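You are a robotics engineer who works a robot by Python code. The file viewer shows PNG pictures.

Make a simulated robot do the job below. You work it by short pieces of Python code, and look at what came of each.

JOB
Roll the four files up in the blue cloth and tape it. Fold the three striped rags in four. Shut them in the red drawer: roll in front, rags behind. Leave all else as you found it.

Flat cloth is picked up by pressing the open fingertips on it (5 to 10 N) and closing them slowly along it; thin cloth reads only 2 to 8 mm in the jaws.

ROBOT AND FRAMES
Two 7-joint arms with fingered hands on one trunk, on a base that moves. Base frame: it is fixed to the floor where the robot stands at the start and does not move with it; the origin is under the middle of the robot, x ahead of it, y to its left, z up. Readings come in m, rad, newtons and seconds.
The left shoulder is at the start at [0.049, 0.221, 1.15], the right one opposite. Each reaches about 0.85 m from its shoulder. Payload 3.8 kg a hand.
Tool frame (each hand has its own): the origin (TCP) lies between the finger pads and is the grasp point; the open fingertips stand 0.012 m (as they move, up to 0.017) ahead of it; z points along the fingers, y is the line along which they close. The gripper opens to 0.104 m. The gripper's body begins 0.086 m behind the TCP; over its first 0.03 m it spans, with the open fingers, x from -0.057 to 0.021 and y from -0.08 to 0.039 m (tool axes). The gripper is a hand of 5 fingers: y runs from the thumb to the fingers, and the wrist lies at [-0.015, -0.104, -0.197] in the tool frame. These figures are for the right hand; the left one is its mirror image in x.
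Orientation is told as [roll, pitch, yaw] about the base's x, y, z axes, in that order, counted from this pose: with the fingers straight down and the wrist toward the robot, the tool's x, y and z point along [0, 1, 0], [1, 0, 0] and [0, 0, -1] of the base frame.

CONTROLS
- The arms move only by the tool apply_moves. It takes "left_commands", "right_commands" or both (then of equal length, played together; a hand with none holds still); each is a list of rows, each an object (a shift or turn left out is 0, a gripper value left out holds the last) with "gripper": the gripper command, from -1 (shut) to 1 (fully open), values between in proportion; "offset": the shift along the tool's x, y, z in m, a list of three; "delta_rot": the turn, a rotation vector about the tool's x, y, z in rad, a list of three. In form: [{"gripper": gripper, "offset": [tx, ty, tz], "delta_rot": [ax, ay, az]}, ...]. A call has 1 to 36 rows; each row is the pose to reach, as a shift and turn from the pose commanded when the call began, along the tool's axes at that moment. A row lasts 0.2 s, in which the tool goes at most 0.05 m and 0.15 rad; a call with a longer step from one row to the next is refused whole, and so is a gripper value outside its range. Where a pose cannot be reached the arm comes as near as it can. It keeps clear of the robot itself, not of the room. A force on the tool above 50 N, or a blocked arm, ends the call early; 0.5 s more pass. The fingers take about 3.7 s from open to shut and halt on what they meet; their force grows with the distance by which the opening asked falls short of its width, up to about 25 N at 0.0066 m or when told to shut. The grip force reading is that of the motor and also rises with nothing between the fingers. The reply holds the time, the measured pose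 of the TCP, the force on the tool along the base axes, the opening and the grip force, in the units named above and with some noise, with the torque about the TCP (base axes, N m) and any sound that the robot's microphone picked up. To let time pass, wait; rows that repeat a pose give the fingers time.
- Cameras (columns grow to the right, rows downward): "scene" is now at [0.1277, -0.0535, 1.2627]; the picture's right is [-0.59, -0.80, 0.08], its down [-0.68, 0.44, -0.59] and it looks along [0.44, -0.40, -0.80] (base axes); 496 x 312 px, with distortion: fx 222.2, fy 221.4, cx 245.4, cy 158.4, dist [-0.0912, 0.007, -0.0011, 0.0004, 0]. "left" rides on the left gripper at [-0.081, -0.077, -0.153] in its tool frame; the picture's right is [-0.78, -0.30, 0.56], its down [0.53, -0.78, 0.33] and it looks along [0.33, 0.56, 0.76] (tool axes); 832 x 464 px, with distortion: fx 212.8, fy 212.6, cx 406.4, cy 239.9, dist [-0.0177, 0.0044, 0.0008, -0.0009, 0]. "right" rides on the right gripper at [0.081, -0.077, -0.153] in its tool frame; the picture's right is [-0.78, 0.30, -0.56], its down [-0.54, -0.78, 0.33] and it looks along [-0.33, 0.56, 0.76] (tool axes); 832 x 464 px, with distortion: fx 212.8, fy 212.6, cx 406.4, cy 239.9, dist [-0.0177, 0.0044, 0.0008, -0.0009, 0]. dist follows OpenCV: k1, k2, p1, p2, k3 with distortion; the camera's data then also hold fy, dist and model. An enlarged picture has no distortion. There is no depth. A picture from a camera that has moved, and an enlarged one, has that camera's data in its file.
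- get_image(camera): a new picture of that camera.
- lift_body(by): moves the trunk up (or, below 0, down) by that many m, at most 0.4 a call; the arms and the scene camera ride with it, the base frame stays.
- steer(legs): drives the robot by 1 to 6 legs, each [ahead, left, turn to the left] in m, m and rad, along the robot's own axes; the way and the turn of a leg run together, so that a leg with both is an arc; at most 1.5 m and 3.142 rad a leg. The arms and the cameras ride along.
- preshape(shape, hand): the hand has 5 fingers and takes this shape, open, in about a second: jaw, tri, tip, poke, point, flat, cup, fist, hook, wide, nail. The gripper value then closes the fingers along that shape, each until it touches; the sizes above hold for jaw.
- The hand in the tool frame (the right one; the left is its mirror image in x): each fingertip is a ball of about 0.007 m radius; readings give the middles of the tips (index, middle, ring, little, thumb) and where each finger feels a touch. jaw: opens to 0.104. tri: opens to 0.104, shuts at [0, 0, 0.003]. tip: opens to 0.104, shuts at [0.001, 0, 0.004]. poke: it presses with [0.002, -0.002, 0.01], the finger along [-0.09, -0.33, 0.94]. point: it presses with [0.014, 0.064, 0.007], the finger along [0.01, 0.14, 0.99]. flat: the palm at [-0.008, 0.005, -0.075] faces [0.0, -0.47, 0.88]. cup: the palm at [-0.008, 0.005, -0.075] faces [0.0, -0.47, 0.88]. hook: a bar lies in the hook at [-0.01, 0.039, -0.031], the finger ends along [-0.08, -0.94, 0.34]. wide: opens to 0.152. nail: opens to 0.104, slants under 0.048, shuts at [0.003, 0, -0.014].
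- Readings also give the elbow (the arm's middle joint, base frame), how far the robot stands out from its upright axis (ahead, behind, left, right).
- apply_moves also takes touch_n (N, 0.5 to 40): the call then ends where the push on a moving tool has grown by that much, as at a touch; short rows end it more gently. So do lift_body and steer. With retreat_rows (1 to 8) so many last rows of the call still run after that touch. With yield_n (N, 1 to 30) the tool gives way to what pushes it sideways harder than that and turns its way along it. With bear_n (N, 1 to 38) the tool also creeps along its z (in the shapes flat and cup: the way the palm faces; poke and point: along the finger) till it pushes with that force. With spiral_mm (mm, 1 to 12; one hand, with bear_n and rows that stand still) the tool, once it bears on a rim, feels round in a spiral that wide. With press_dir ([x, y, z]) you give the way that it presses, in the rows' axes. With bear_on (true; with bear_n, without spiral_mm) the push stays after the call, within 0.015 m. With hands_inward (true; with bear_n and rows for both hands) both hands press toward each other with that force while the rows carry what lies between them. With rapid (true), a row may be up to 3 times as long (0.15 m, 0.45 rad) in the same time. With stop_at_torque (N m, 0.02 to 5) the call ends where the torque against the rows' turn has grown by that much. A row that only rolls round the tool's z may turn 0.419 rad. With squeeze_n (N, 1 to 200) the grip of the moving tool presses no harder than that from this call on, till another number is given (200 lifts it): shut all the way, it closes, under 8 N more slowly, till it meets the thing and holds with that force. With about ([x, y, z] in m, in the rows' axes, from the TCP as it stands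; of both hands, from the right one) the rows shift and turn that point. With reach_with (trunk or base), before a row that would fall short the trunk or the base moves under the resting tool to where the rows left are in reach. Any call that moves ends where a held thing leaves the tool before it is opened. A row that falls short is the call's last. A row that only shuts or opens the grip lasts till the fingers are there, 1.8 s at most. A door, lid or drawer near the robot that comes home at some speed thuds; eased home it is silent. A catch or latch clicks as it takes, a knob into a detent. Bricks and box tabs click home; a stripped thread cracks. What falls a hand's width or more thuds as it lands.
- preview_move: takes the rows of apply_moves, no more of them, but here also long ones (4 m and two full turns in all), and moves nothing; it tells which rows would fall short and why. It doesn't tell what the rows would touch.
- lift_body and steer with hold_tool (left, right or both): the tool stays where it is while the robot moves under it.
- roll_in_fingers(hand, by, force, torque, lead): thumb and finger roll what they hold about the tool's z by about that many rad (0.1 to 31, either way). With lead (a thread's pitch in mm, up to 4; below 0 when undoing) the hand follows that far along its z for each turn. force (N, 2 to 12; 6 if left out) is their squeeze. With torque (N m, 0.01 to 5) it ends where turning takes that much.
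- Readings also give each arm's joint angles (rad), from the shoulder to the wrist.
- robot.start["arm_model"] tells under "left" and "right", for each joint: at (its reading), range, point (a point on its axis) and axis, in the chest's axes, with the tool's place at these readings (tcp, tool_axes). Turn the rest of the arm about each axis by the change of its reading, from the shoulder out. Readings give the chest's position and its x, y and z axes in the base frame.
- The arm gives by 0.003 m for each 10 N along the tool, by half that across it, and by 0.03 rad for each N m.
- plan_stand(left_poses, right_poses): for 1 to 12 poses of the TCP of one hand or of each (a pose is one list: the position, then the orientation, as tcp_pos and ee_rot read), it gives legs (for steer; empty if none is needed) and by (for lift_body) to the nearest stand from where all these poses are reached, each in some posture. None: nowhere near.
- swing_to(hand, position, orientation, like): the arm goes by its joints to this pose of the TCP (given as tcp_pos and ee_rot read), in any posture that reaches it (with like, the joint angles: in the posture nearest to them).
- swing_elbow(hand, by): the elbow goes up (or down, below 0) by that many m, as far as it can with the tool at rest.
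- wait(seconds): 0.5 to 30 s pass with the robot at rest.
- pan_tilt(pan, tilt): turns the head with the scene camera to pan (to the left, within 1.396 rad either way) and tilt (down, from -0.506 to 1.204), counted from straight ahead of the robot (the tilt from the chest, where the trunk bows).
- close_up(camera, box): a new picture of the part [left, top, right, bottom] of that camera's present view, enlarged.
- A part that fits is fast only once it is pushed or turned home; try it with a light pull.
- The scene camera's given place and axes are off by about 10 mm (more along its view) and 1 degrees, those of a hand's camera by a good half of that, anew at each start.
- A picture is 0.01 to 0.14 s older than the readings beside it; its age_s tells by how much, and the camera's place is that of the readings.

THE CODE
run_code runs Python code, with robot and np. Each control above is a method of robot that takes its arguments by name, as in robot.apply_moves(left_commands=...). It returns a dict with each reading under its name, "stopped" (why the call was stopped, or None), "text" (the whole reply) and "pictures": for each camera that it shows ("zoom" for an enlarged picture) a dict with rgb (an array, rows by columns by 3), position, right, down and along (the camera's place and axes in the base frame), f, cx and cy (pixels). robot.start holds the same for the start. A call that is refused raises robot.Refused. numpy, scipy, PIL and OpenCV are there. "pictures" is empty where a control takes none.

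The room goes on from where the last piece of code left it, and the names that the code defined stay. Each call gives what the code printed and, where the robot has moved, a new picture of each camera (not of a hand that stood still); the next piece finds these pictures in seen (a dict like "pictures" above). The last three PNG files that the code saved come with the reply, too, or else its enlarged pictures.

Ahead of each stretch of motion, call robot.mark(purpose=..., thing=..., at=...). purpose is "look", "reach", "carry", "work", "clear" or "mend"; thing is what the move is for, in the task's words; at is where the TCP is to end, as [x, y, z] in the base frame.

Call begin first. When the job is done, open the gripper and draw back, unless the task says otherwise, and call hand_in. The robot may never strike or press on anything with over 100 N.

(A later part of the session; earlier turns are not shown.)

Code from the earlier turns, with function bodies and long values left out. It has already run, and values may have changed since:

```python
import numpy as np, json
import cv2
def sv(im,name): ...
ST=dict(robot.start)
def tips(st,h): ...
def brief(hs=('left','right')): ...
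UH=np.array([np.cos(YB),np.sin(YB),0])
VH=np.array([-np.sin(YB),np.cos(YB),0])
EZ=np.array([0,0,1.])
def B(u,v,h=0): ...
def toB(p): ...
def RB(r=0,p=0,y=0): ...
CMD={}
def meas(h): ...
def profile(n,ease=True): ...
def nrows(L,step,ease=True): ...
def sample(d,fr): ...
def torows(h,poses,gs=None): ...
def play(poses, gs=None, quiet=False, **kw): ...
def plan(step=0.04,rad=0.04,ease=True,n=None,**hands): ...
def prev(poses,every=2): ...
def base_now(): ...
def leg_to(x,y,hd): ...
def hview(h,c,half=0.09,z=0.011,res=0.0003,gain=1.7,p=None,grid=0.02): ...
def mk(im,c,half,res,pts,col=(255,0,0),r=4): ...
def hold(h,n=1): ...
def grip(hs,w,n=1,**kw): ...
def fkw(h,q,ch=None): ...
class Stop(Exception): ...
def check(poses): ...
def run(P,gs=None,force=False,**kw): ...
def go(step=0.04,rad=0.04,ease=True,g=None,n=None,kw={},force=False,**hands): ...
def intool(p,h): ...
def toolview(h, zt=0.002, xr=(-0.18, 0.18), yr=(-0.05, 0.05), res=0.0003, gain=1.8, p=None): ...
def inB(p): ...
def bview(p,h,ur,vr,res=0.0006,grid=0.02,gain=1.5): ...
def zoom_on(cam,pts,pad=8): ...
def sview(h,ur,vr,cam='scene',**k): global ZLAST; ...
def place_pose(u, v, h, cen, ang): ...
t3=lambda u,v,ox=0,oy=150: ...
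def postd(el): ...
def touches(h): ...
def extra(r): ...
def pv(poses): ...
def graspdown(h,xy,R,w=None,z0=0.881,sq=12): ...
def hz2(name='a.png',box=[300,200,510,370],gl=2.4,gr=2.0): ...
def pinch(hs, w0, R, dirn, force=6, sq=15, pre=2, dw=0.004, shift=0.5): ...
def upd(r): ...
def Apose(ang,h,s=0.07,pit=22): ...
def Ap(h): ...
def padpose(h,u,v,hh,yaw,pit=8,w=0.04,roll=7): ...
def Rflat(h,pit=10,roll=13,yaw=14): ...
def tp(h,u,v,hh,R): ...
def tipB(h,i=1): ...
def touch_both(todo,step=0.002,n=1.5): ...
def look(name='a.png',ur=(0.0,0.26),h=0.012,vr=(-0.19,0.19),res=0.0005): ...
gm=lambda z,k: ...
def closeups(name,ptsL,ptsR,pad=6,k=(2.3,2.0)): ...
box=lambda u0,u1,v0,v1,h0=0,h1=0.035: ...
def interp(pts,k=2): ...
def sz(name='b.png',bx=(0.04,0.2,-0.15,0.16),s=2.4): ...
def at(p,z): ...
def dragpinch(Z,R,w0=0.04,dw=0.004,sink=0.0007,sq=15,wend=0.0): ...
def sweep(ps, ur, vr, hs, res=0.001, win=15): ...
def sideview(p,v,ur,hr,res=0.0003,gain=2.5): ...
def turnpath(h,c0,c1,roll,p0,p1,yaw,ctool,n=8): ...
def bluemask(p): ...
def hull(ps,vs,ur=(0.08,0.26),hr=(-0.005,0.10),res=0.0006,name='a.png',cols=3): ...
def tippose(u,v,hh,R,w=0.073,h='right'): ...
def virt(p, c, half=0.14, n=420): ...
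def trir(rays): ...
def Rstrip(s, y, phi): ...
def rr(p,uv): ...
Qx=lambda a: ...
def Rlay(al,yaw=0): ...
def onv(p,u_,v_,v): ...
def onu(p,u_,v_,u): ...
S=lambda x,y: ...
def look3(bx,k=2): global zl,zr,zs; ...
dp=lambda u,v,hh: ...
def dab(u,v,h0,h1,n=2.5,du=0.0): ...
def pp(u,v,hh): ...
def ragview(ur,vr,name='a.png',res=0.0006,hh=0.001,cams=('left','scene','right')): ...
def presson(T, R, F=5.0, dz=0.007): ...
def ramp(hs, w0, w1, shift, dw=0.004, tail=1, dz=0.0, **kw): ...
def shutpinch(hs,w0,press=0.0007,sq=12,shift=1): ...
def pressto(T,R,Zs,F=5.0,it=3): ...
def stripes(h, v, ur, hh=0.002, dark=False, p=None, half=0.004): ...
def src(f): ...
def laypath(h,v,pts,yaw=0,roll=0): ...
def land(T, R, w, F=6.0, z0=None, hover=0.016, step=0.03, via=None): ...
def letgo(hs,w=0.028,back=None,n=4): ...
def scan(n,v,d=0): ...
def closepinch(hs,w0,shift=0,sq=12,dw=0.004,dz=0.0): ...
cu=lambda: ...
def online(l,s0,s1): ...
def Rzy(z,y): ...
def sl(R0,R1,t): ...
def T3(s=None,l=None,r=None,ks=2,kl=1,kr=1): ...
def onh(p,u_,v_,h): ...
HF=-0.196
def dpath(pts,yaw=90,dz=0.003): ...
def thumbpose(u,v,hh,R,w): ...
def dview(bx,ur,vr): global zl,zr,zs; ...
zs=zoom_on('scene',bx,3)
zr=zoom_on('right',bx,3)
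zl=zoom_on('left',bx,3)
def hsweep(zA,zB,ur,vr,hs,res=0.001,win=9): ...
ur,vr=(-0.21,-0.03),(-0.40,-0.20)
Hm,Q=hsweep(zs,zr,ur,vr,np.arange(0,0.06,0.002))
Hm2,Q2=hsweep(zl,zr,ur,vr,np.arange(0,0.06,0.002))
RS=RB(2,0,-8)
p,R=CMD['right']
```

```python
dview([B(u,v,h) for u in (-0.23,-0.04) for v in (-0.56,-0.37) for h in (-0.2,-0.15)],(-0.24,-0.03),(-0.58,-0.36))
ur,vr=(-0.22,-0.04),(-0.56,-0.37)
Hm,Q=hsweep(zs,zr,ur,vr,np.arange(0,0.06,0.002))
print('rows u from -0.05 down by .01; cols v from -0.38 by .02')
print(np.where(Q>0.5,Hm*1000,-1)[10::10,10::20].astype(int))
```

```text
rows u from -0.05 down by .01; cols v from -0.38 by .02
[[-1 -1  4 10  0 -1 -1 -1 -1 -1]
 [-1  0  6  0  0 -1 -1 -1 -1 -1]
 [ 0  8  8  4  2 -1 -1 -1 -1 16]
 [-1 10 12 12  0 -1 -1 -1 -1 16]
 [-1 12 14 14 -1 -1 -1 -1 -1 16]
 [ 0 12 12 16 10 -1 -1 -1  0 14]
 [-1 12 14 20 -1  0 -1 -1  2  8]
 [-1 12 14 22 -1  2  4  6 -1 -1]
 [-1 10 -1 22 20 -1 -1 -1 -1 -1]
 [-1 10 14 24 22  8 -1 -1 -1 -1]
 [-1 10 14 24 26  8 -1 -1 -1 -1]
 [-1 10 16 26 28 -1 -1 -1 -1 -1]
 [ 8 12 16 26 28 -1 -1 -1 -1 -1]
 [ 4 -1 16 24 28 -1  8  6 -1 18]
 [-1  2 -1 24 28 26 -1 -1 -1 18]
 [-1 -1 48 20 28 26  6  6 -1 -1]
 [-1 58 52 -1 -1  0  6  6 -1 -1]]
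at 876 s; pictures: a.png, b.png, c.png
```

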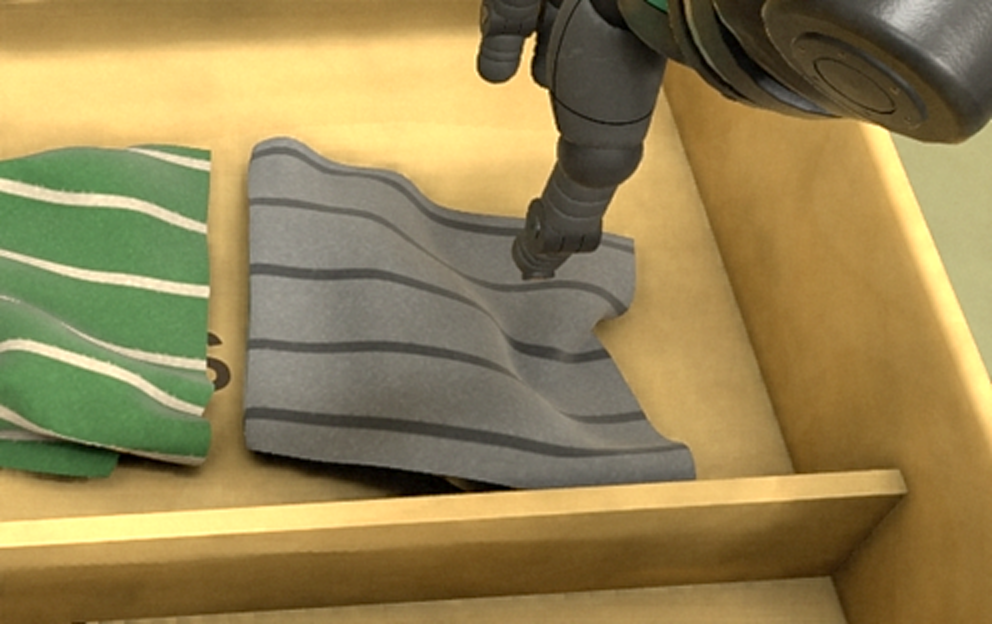

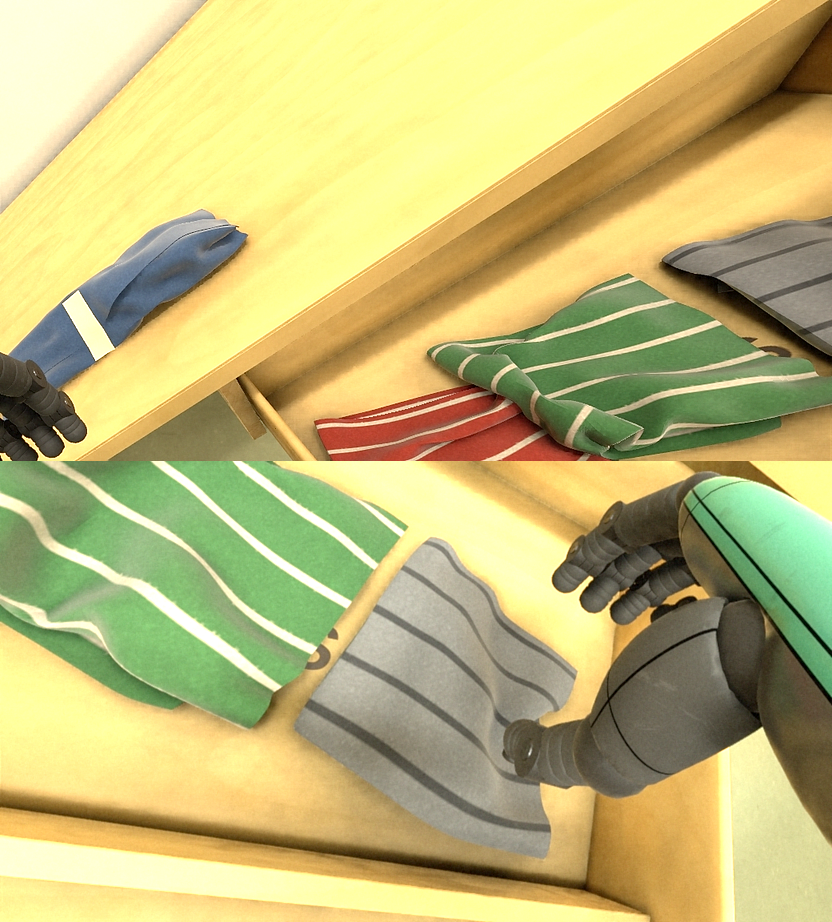

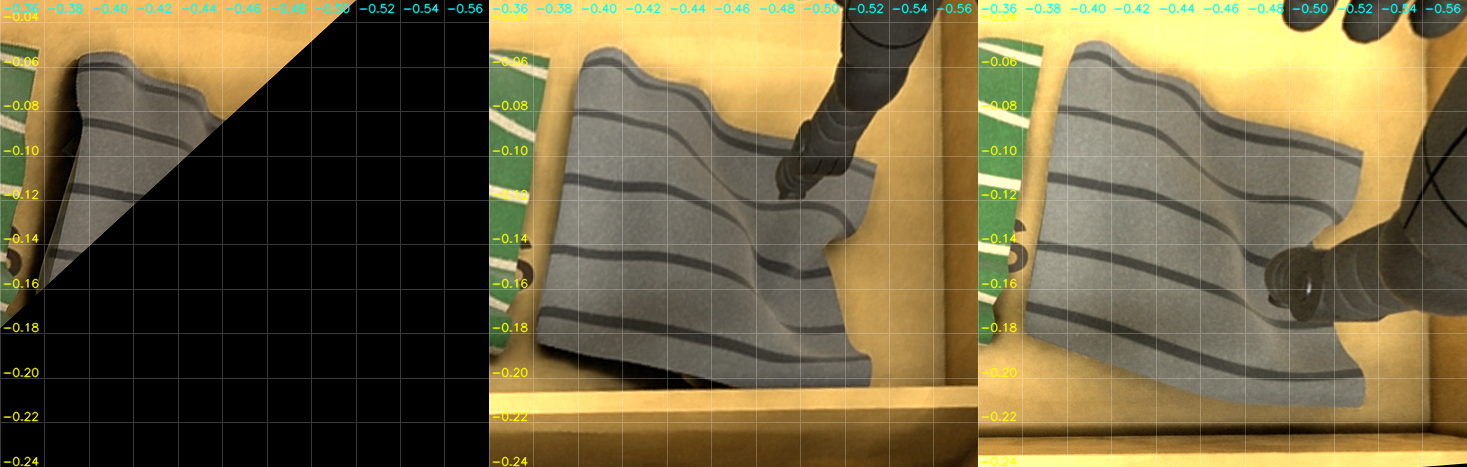

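```python
robot.mark(purpose='mend',thing='gray striped rag: lower half tucked under, regrip its fold',at=B(-0.14,-0.398,HF+0.02).tolist())
RG=RB(1,3,84)
r=go(step=0.03,rad=0.02,right=[(B(-0.14,-0.42,HF+0.10),RB(0,2,50)),(B(-0.14,-0.398,HF+0.07),RG),(B(-0.14,-0.398,HF+0.036),RG)],g={'right':0.023})
r=touch_both({'right':(B(-0.14,-0.398,HF+0.016),RG)},step=0.004,n=2.5);brief(['right']);print(toB(meas('right')[0])[2]-HF,np.round([toB(t)-[0,0,HF] for t in tips(ST,'right')[[0,1,2,4]]],4))
bx=[B(u,v,h) for u in (-0.2,-0.06) for v in (-0.46,-0.34) for h in (-0.2,-0.15)]
look3(bx)
```

```text
t=881.5 stop=None
 R p=[0.3129, -0.5849, 0.6779] rpy=[ 1.   2.8 89.3] F=[0.2, -0.2, 0.3] open=0.0228 gf=0.0 elb=[ 0.03 -0.8   0.98] q=[ 0.88  0.68 -1.01  1.18  1.6  -1.09 -1.3 ]
0.01589999999999997 [[-0.1437 -0.3788  0.0106]
 [-0.1271 -0.3807  0.0106]
 [-0.1106 -0.3806  0.0144]
 [-0.142  -0.4162  0.0146]]
at 882 s; pictures: scene, right, a.png, b.png
```

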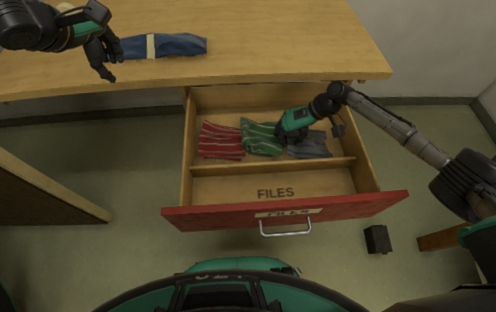

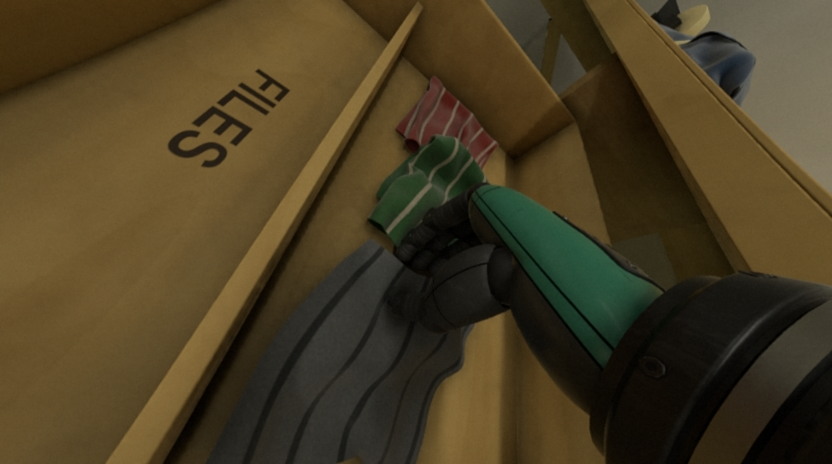

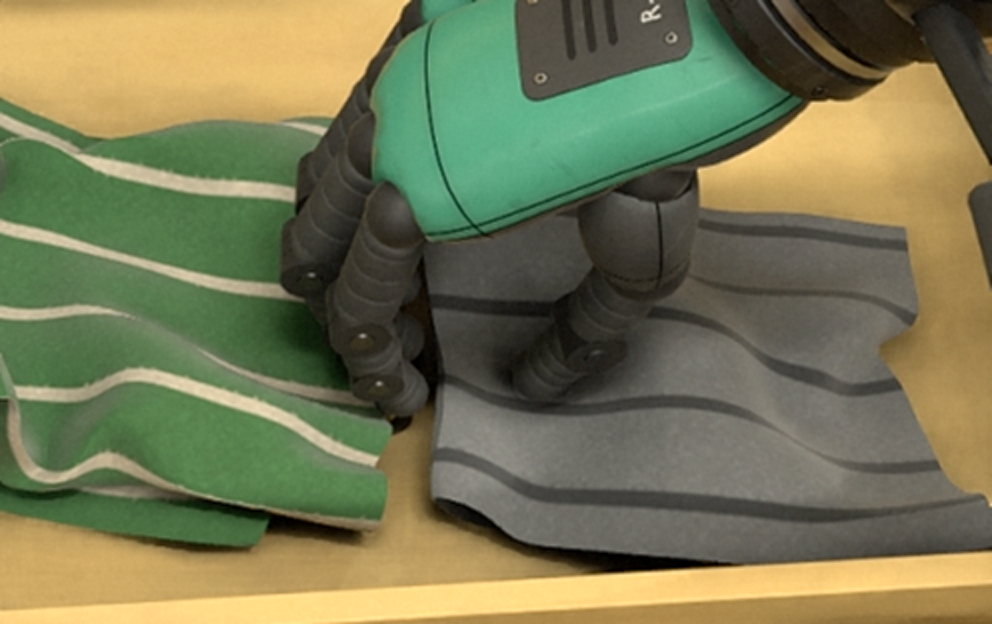

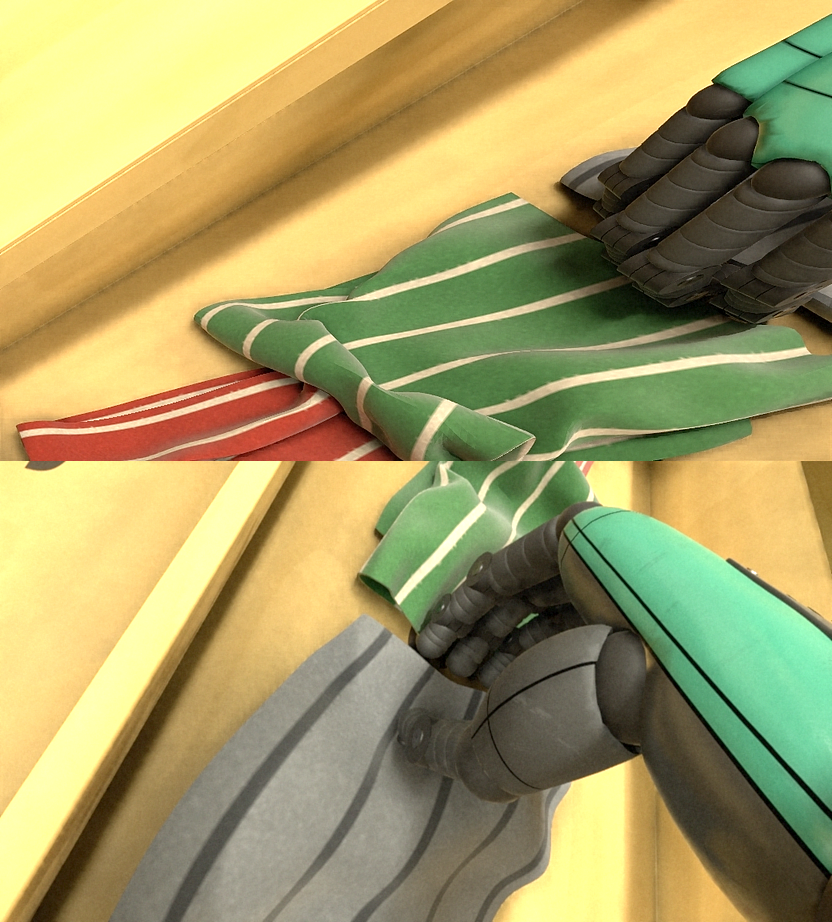

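```python
import time, inspect
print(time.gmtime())
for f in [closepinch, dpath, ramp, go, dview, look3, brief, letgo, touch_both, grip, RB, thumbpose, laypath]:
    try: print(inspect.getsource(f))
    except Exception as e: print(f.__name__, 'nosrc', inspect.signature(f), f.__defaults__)
brief(ST) if 'ST' in globals() else None
```

```text
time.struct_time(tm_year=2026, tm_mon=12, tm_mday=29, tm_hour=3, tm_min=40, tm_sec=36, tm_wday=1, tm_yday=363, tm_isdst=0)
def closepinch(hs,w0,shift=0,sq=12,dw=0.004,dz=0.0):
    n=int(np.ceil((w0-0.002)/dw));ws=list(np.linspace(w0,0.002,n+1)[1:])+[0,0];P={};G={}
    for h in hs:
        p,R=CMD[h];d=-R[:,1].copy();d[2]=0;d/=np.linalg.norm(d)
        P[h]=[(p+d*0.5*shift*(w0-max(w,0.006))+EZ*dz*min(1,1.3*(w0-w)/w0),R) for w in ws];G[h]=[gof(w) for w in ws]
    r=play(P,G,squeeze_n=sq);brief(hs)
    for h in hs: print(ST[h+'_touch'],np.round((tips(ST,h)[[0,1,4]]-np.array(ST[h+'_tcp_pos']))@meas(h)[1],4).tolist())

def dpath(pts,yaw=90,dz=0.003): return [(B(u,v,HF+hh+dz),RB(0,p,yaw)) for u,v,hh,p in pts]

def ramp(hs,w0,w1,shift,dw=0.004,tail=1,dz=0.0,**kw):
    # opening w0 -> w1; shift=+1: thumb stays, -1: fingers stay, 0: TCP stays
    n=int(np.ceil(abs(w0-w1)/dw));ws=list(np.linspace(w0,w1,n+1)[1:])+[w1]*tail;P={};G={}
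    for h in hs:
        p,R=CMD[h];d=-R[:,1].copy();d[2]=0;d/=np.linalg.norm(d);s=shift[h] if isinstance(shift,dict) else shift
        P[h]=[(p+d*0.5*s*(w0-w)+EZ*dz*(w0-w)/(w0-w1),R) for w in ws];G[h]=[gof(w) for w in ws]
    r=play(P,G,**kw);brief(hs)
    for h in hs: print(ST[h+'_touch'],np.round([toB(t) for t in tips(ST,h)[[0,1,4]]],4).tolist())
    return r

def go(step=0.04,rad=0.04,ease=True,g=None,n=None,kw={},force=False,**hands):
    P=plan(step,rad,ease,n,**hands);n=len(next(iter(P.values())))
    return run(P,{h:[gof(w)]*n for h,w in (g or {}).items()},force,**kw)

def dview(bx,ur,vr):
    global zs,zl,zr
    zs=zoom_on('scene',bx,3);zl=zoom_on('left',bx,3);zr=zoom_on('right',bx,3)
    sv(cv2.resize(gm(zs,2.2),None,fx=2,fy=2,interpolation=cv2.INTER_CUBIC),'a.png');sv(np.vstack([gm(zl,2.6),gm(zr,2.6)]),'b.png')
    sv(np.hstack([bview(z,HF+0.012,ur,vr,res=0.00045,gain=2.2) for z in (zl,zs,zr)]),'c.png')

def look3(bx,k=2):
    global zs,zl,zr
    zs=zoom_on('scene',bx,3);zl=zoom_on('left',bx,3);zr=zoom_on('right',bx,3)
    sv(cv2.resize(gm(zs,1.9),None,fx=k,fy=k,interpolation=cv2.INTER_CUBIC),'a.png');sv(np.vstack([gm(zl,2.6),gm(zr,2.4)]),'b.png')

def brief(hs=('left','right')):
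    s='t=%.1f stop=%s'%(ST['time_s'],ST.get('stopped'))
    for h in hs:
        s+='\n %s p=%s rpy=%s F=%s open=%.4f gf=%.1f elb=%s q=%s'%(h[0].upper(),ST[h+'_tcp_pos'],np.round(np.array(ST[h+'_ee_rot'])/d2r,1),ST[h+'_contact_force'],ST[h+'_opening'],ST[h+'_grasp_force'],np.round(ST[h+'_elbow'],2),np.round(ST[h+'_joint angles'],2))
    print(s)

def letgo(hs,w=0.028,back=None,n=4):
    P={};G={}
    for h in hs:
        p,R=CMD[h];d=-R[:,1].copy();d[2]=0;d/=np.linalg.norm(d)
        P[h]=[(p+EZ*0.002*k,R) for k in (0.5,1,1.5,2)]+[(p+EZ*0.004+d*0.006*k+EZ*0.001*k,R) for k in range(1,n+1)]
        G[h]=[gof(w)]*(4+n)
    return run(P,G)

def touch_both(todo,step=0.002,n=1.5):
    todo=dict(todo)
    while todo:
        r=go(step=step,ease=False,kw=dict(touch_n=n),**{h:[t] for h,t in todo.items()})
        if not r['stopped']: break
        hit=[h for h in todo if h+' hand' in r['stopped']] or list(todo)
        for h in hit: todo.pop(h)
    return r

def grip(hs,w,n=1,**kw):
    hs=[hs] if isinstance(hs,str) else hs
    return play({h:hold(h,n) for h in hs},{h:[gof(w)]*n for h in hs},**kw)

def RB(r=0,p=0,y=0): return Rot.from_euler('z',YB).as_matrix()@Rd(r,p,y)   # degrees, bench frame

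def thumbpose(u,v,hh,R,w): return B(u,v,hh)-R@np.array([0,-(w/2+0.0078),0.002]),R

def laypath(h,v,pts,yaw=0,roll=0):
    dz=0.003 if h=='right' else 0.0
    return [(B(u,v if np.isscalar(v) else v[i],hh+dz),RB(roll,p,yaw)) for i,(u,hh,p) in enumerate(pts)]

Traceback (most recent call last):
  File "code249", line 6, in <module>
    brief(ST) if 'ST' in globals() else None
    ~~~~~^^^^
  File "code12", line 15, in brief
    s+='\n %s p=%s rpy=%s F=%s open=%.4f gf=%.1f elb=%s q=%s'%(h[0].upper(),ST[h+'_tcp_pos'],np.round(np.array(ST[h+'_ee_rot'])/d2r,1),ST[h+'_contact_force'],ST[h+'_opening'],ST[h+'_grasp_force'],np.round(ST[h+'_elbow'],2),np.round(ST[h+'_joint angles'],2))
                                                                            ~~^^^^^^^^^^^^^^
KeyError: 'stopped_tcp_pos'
at 882 s; pictures: none, as the robot has not moved
```

```python
brief()
bx=[B(u,v,HF+hh) for u in(-0.24,0.0) for v in(-0.33,-0.58) for hh in (0,0.04)]
dview(bx,(-0.26,0.02),(-0.58,-0.30))
print(np.round([toB(t) for t in tips(ST,'right')],4))
```

```text
t=881.5 stop=None
 L p=[0.2862, -0.1635, 0.9696] rpy=[-0.3 -6.1  4.3] F=[-0.2, -0.3, 0.7] open=0.0408 gf=0.0 elb=[-0.1   0.06  1.17] q=[ 1.9   1.22 -1.75  2.13  0.97 -1.09  1.07]
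 R p=[0.3129, -0.5849, 0.6779] rpy=[ 1.   2.8 89.3] F=[0.2, -0.2, 0.3] open=0.0228 gf=0.0 elb=[ 0.03 -0.8   0.98] q=[ 0.88  0.68 -1.01  1.18  1.6  -1.09 -1.3 ]
[[-0.1437 -0.3788 -0.1854]
 [-0.1271 -0.3807 -0.1854]
 [-0.1106 -0.3806 -0.1816]
 [-0.096  -0.3794 -0.1697]
 [-0.142  -0.4162 -0.1814]]
at 882 s; pictures: a.png, b.png, c.png
```

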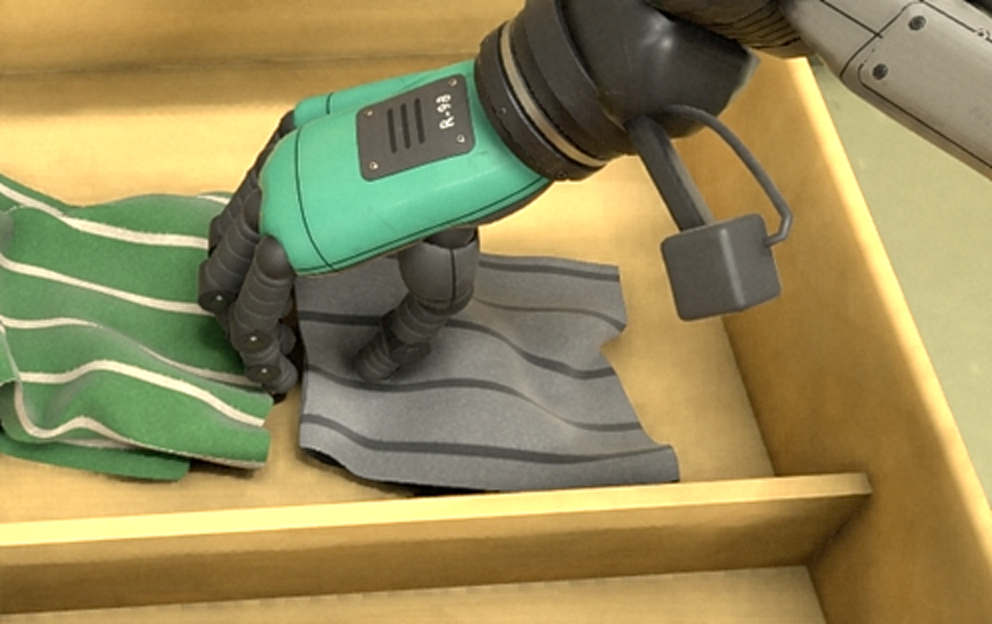

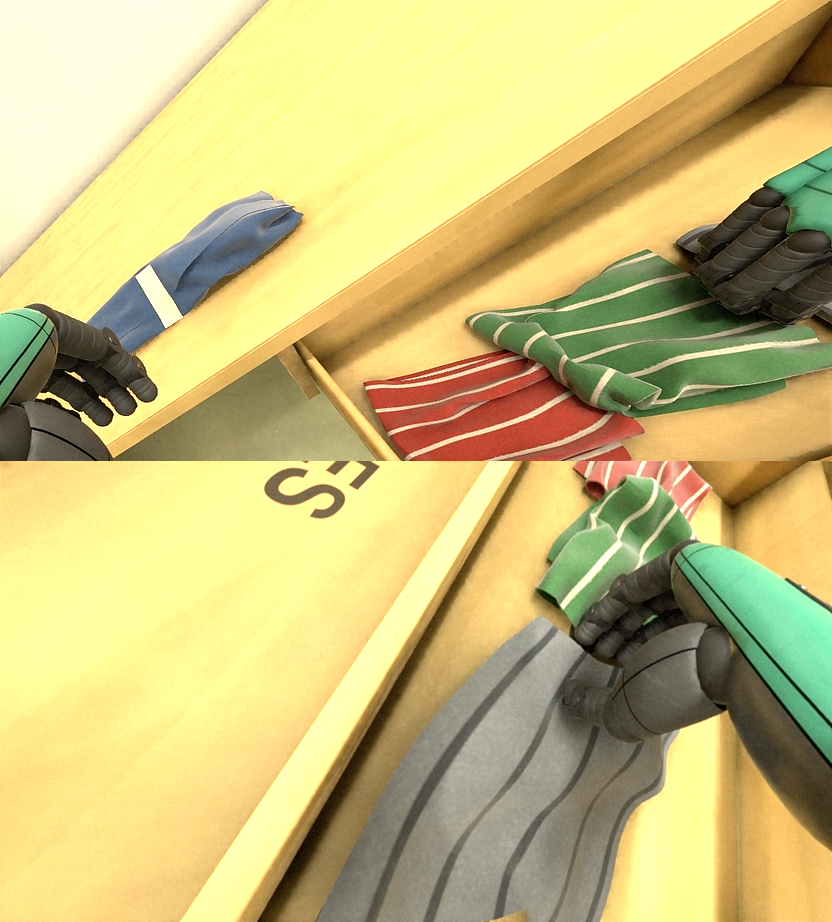

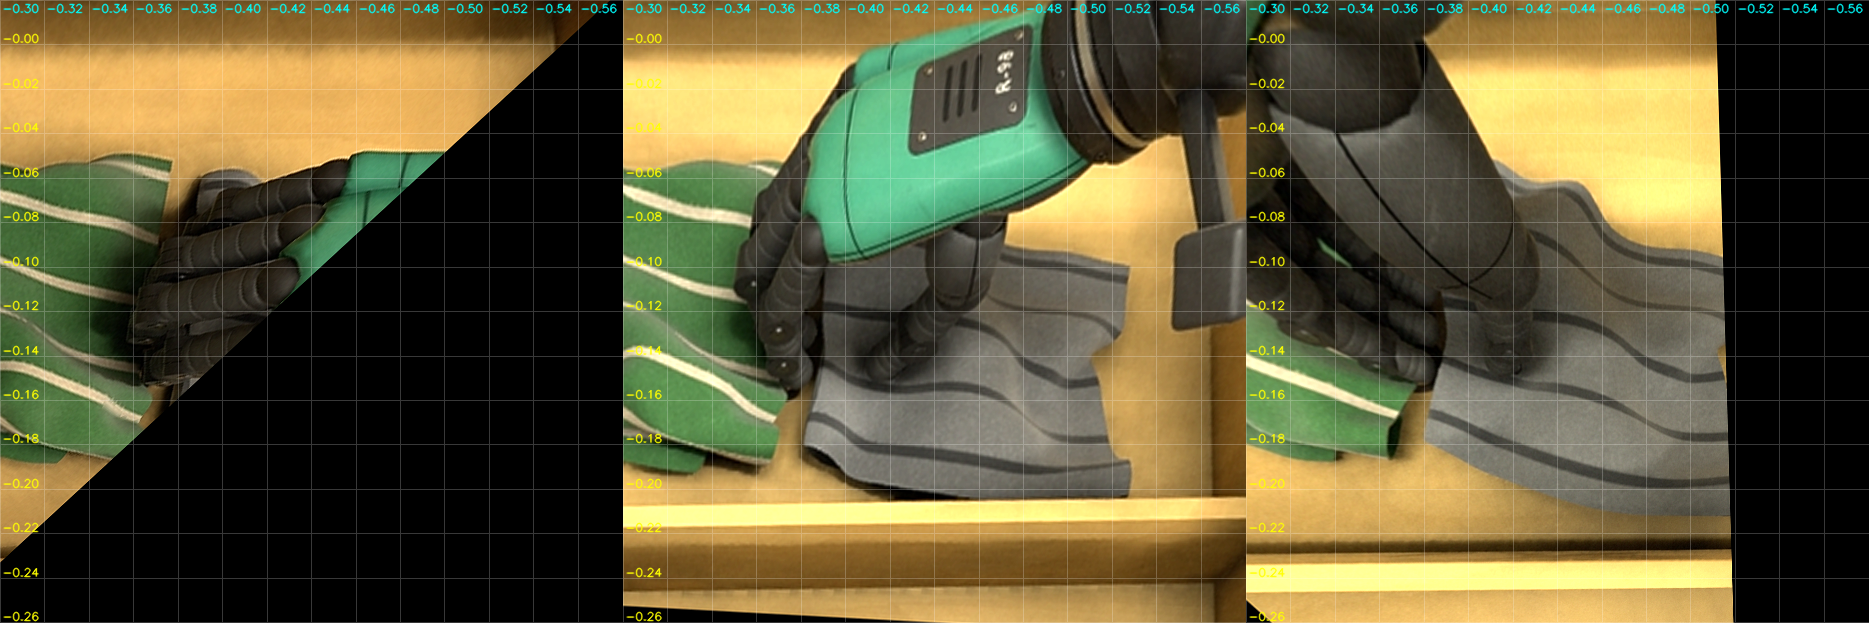

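```python
robot.mark(purpose='mend',thing='gray striped rag',at=list(map(float,B(-0.135,-0.41,HF+0.06))))
closepinch(['right'],0.023,shift=1,sq=8,dz=0.002)
p,R=CMD['right']
go(step=0.012,right=[(p+EZ*0.04+UH*0.006,R)]);brief(['right']);print(ST['right_touch'])
bx=[B(u,v,HF+hh) for u in(-0.24,0.0) for v in(-0.33,-0.58) for hh in (0,0.06)]
dview(bx,(-0.26,0.02),(-0.58,-0.30))
```

```text
> left_mean force: [-0.3, -0.25, 0.77]
  > right_mean force: [0.05, 0.0, -0.44]
t=883.8 stop=None
 R p=[0.3133, -0.5934, 0.6802] rpy=[ 1.   2.8 89.3] F=[0.1, 0.1, -0.3] open=0.0109 gf=7.9 elb=[ 0.03 -0.81  0.98] q=[ 0.87  0.7  -1.    1.18  1.61 -1.1  -1.31]
None [[0.0059, 0.0088, 0.0026], [-0.0111, 0.0111, 0.003], [0.001, -0.0058, -0.0001]]
t=885.4 stop=None
 R p=[0.3192, -0.5927, 0.7199] rpy=[ 1.   2.8 89.3] F=[-0.1, -0.1, -0.6] open=0.0029 gf=8.1 elb=[ 0.03 -0.82  1.  ] q=[ 0.91  0.74 -0.98  1.27  1.61 -1.16 -1.23]
None
at 887 s; pictures: scene, right, a.png, b.png, c.png
```

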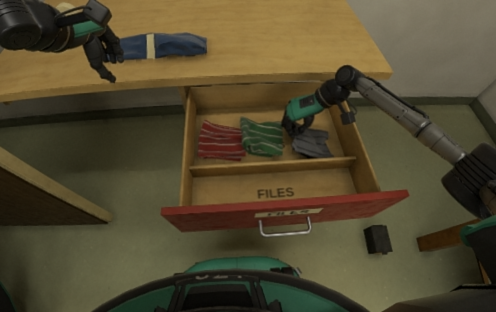

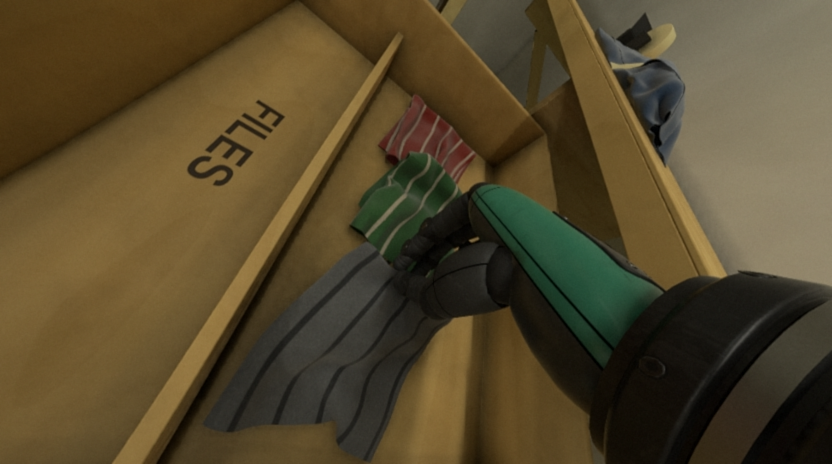

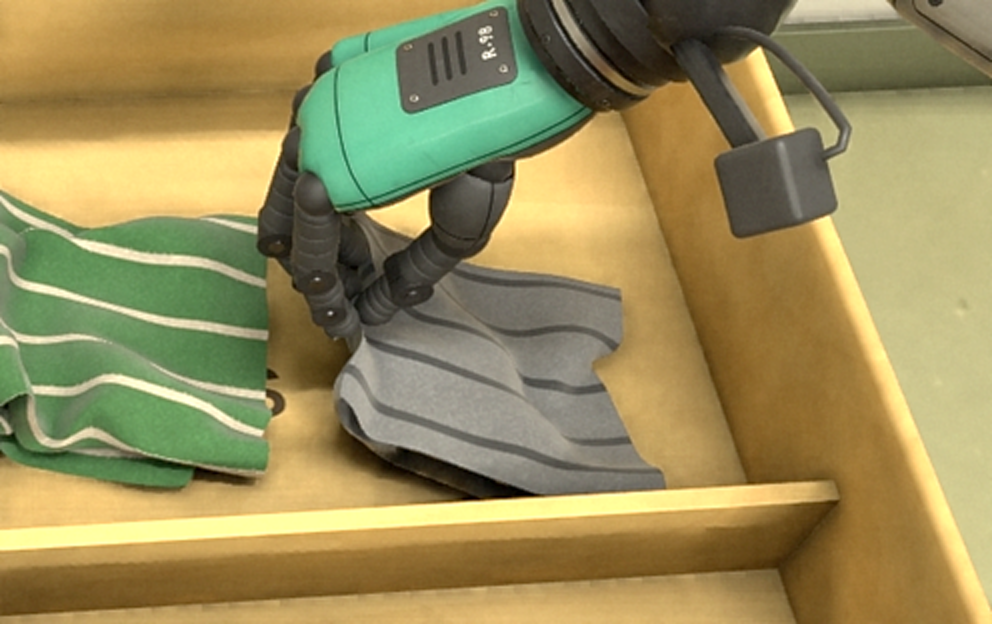

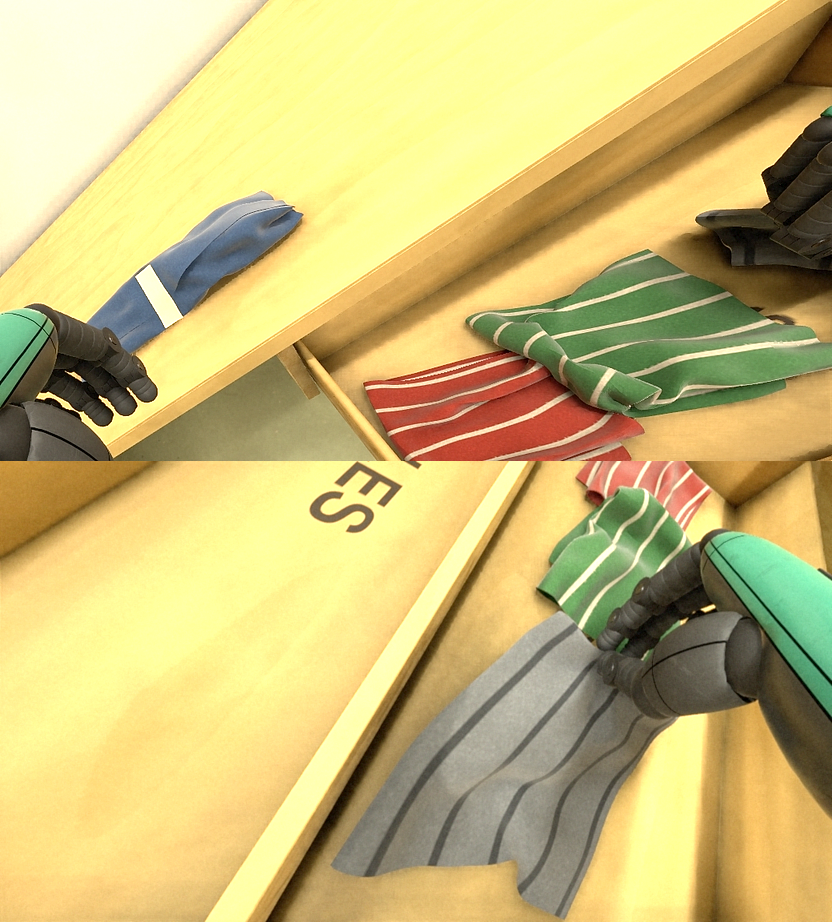

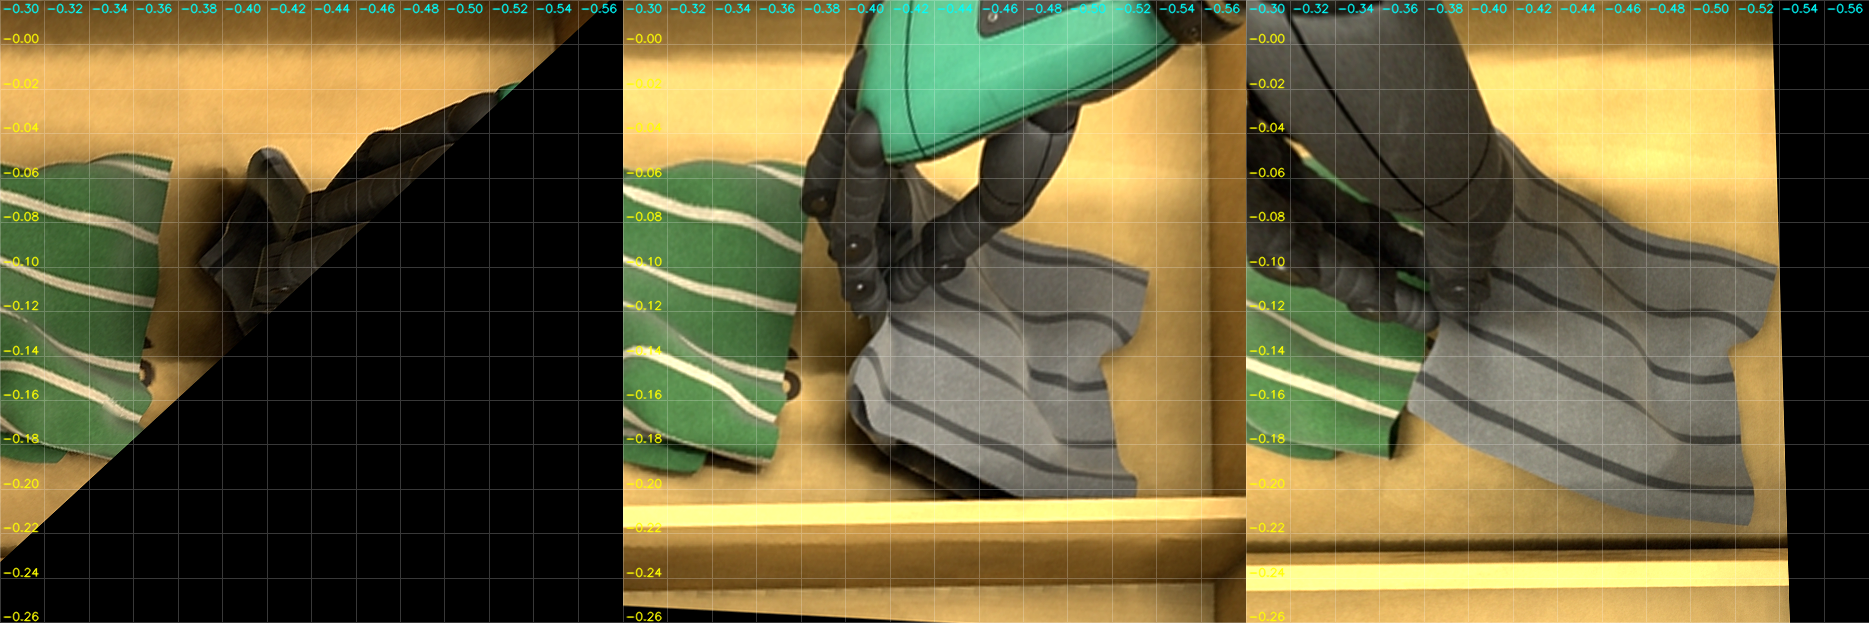

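```python
robot.mark(purpose='mend',thing='gray striped rag',at=list(map(float,B(-0.133,-0.5,HF+0.19))))
go(step=0.022,right=dpath([(-0.133,-0.43,0.10,2),(-0.133,-0.465,0.15,0),(-0.133,-0.50,0.185,0)]));brief(['right']);print(ST['right_touch'])
bx=[B(u,v,HF+hh) for u in(-0.24,0.0) for v in(-0.36,-0.6) for hh in (0,0.2)]
look3(bx)
```

```text
t=888.9 stop=None
 R p=[0.3297, -0.6862, 0.85] rpy=[-0.1  0.3 95.2] F=[0.0, -0.1, -0.9] open=0.0022 gf=8.2 elb=[ 0.02 -0.86  1.05] q=[ 1.04  0.95 -0.85  1.31  1.8  -1.46 -1.37]
None
at 891 s; pictures: scene, right, a.png, b.png
```

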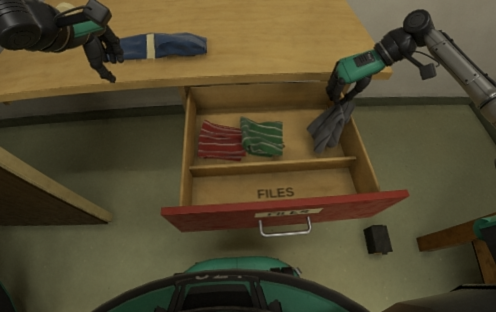

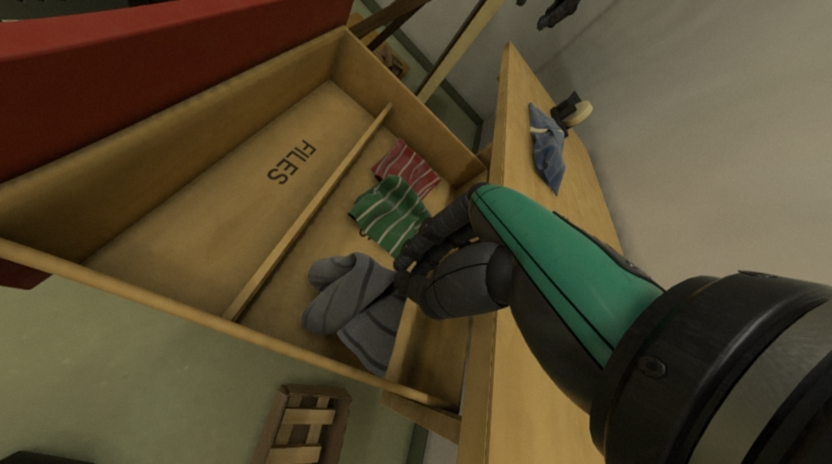

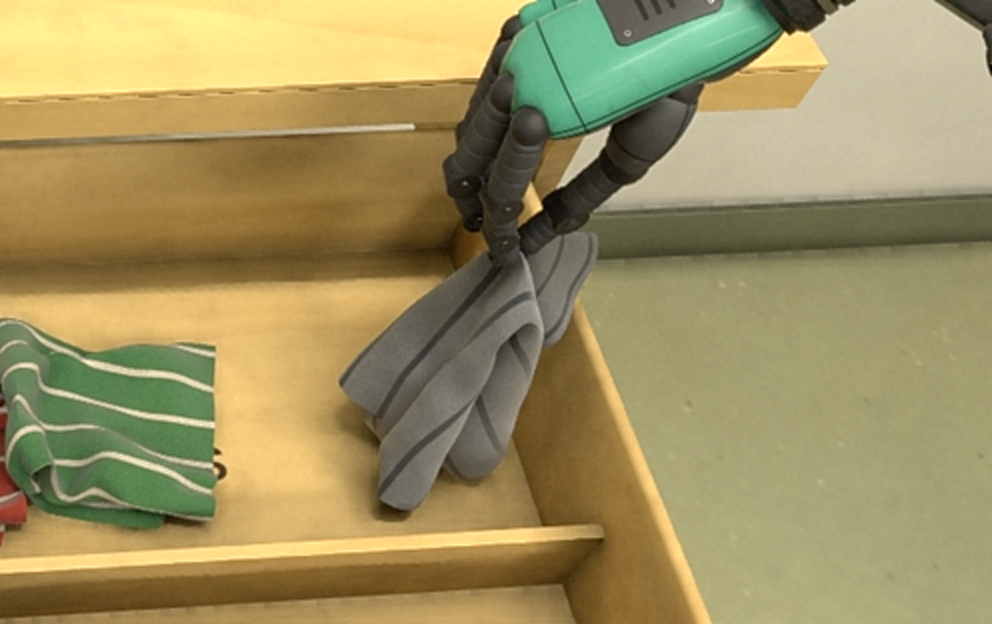

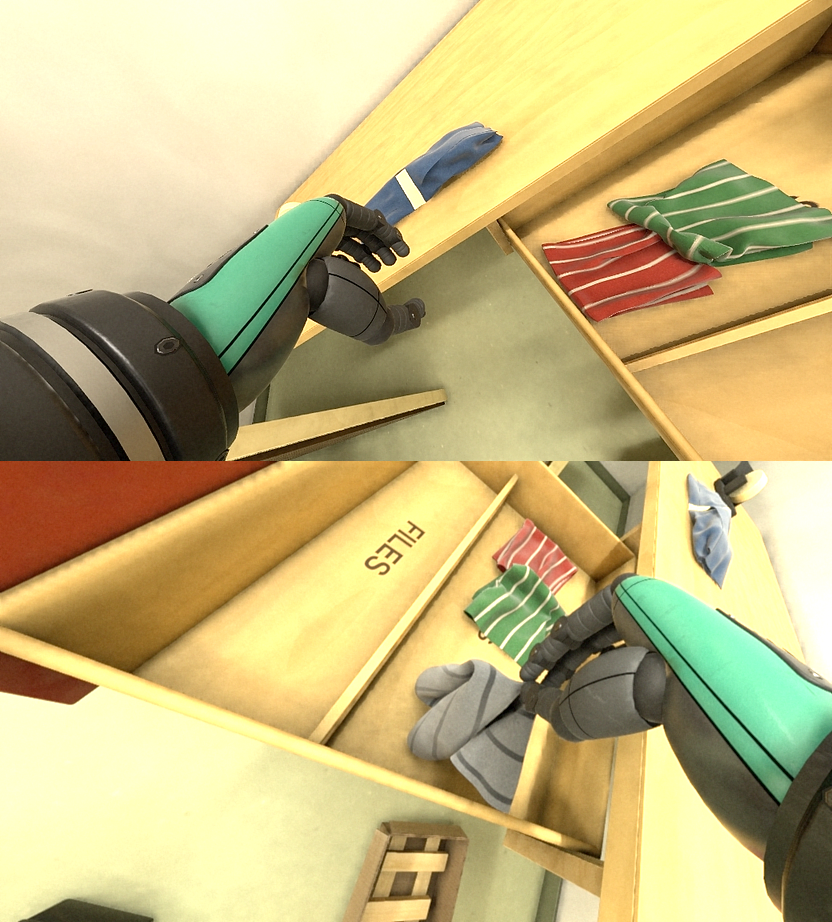

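```python
bx=[B(u,v,HF+hh) for u in(-0.21,-0.05) for v in(-0.44,-0.56) for hh in (0.02,0.2)]
zs=zoom_on('scene',bx,3);zr=zoom_on('right',bx,3)
sv(cv2.resize(gm(zs,2.2),None,fx=2.5,fy=2.5,interpolation=cv2.INTER_CUBIC),'a.png');sv(cv2.resize(gm(zr,2.6),None,fx=1.5,fy=1.5,interpolation=cv2.INTER_CUBIC),'b.png')
```

```text
at 891 s; pictures: a.png, b.png
```

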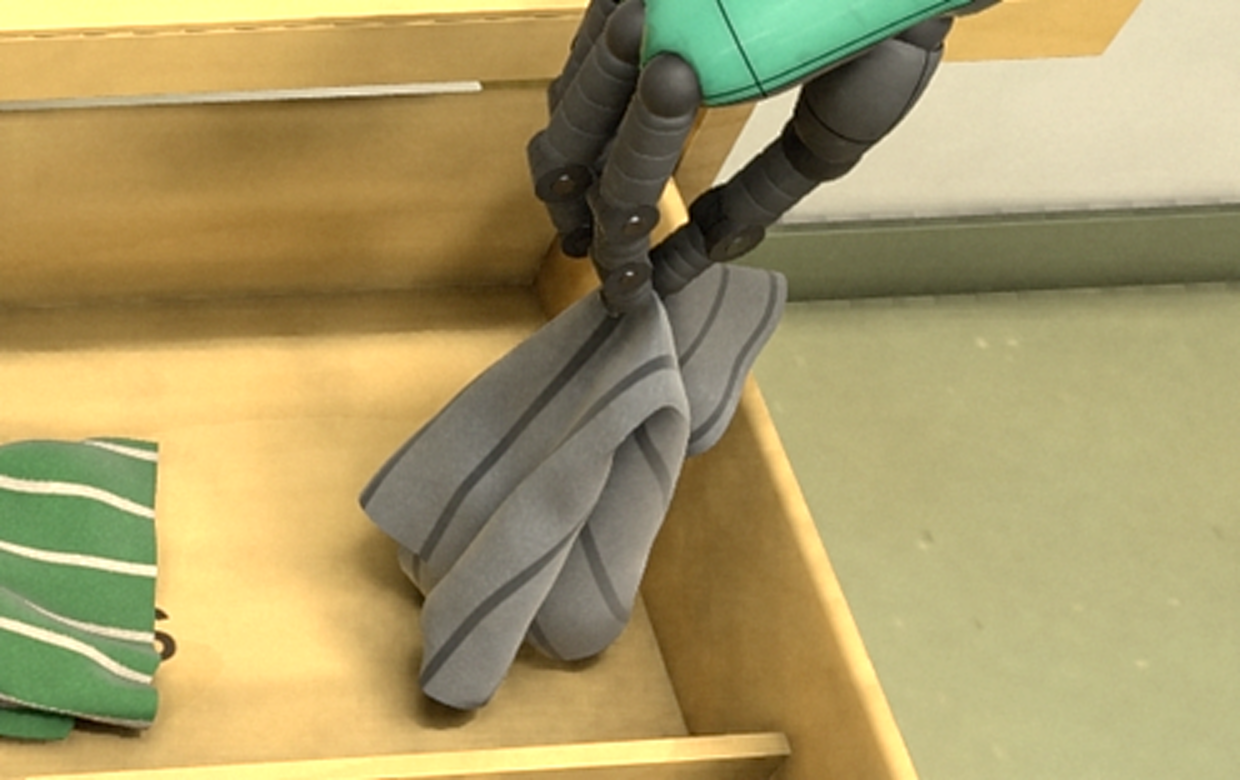

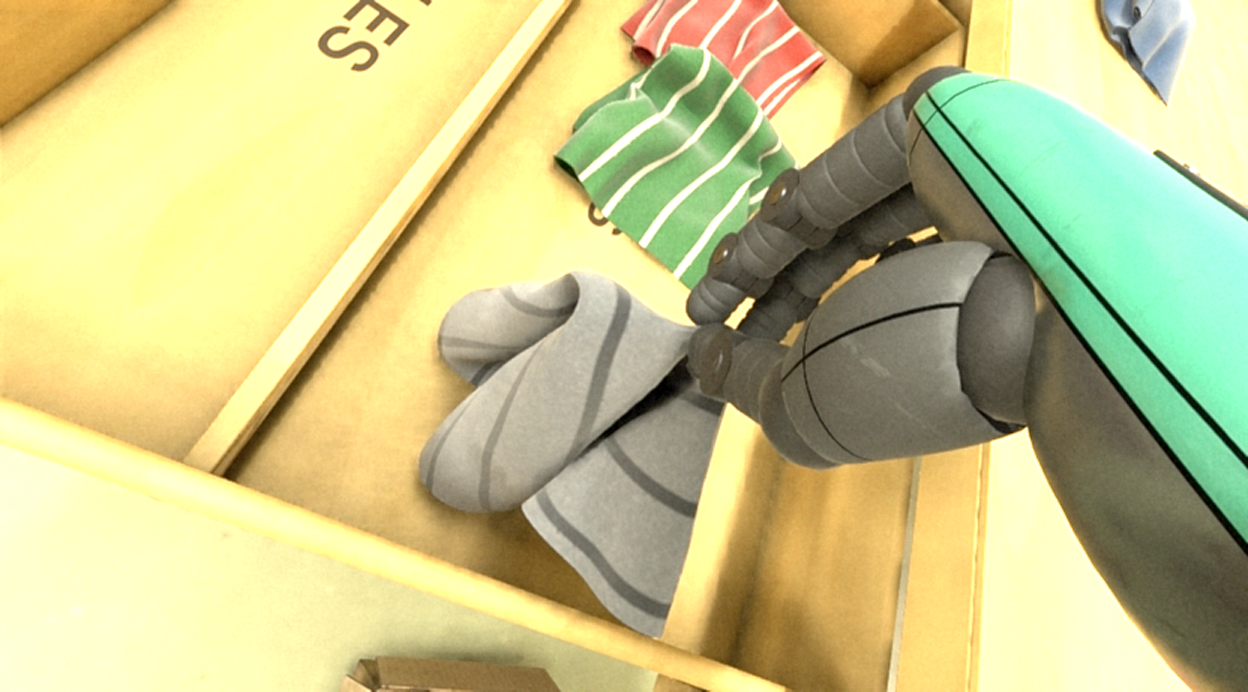

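```python
robot.mark(purpose='mend',thing='gray striped rag',at=list(map(float,B(-0.128,-0.385,HF+0.03))))
go(step=0.022,right=dpath([(-0.13,-0.55,0.187,0),(-0.128,-0.585,0.182,0)]))
go(step=0.014,right=dpath([(-0.128,-0.565,0.168,1),(-0.128,-0.53,0.155,3),(-0.128,-0.495,0.140,6),(-0.128,-0.465,0.122,9)]));brief(['right']);print(ST['right_touch'])
bx=[B(u,v,HF+hh) for u in(-0.22,-0.04) for v in(-0.40,-0.57) for hh in (0.0,0.14)]
zs=zoom_on('scene',bx,3);zr=zoom_on('right',bx,3)
sv(cv2.resize(gm(zs,2.2),None,fx=2.5,fy=2.5,interpolation=cv2.INTER_CUBIC),'a.png');sv(cv2.resize(gm(zr,2.6),None,fx=1.5,fy=1.5,interpolation=cv2.INTER_CUBIC),'b.png')
```

```text
t=895.8 stop=None
 R p=[0.3317, -0.6511, 0.7873] rpy=[ 0.1  9.1 95.5] F=[0.0, -0.4, -0.7] open=0.0003 gf=7.8 elb=[ 0.04 -0.84  1.03] q=[ 1.03  0.84 -0.96  1.32  1.6  -1.36 -1.28]
None
at 897 s; pictures: scene, right, a.png, b.png
```

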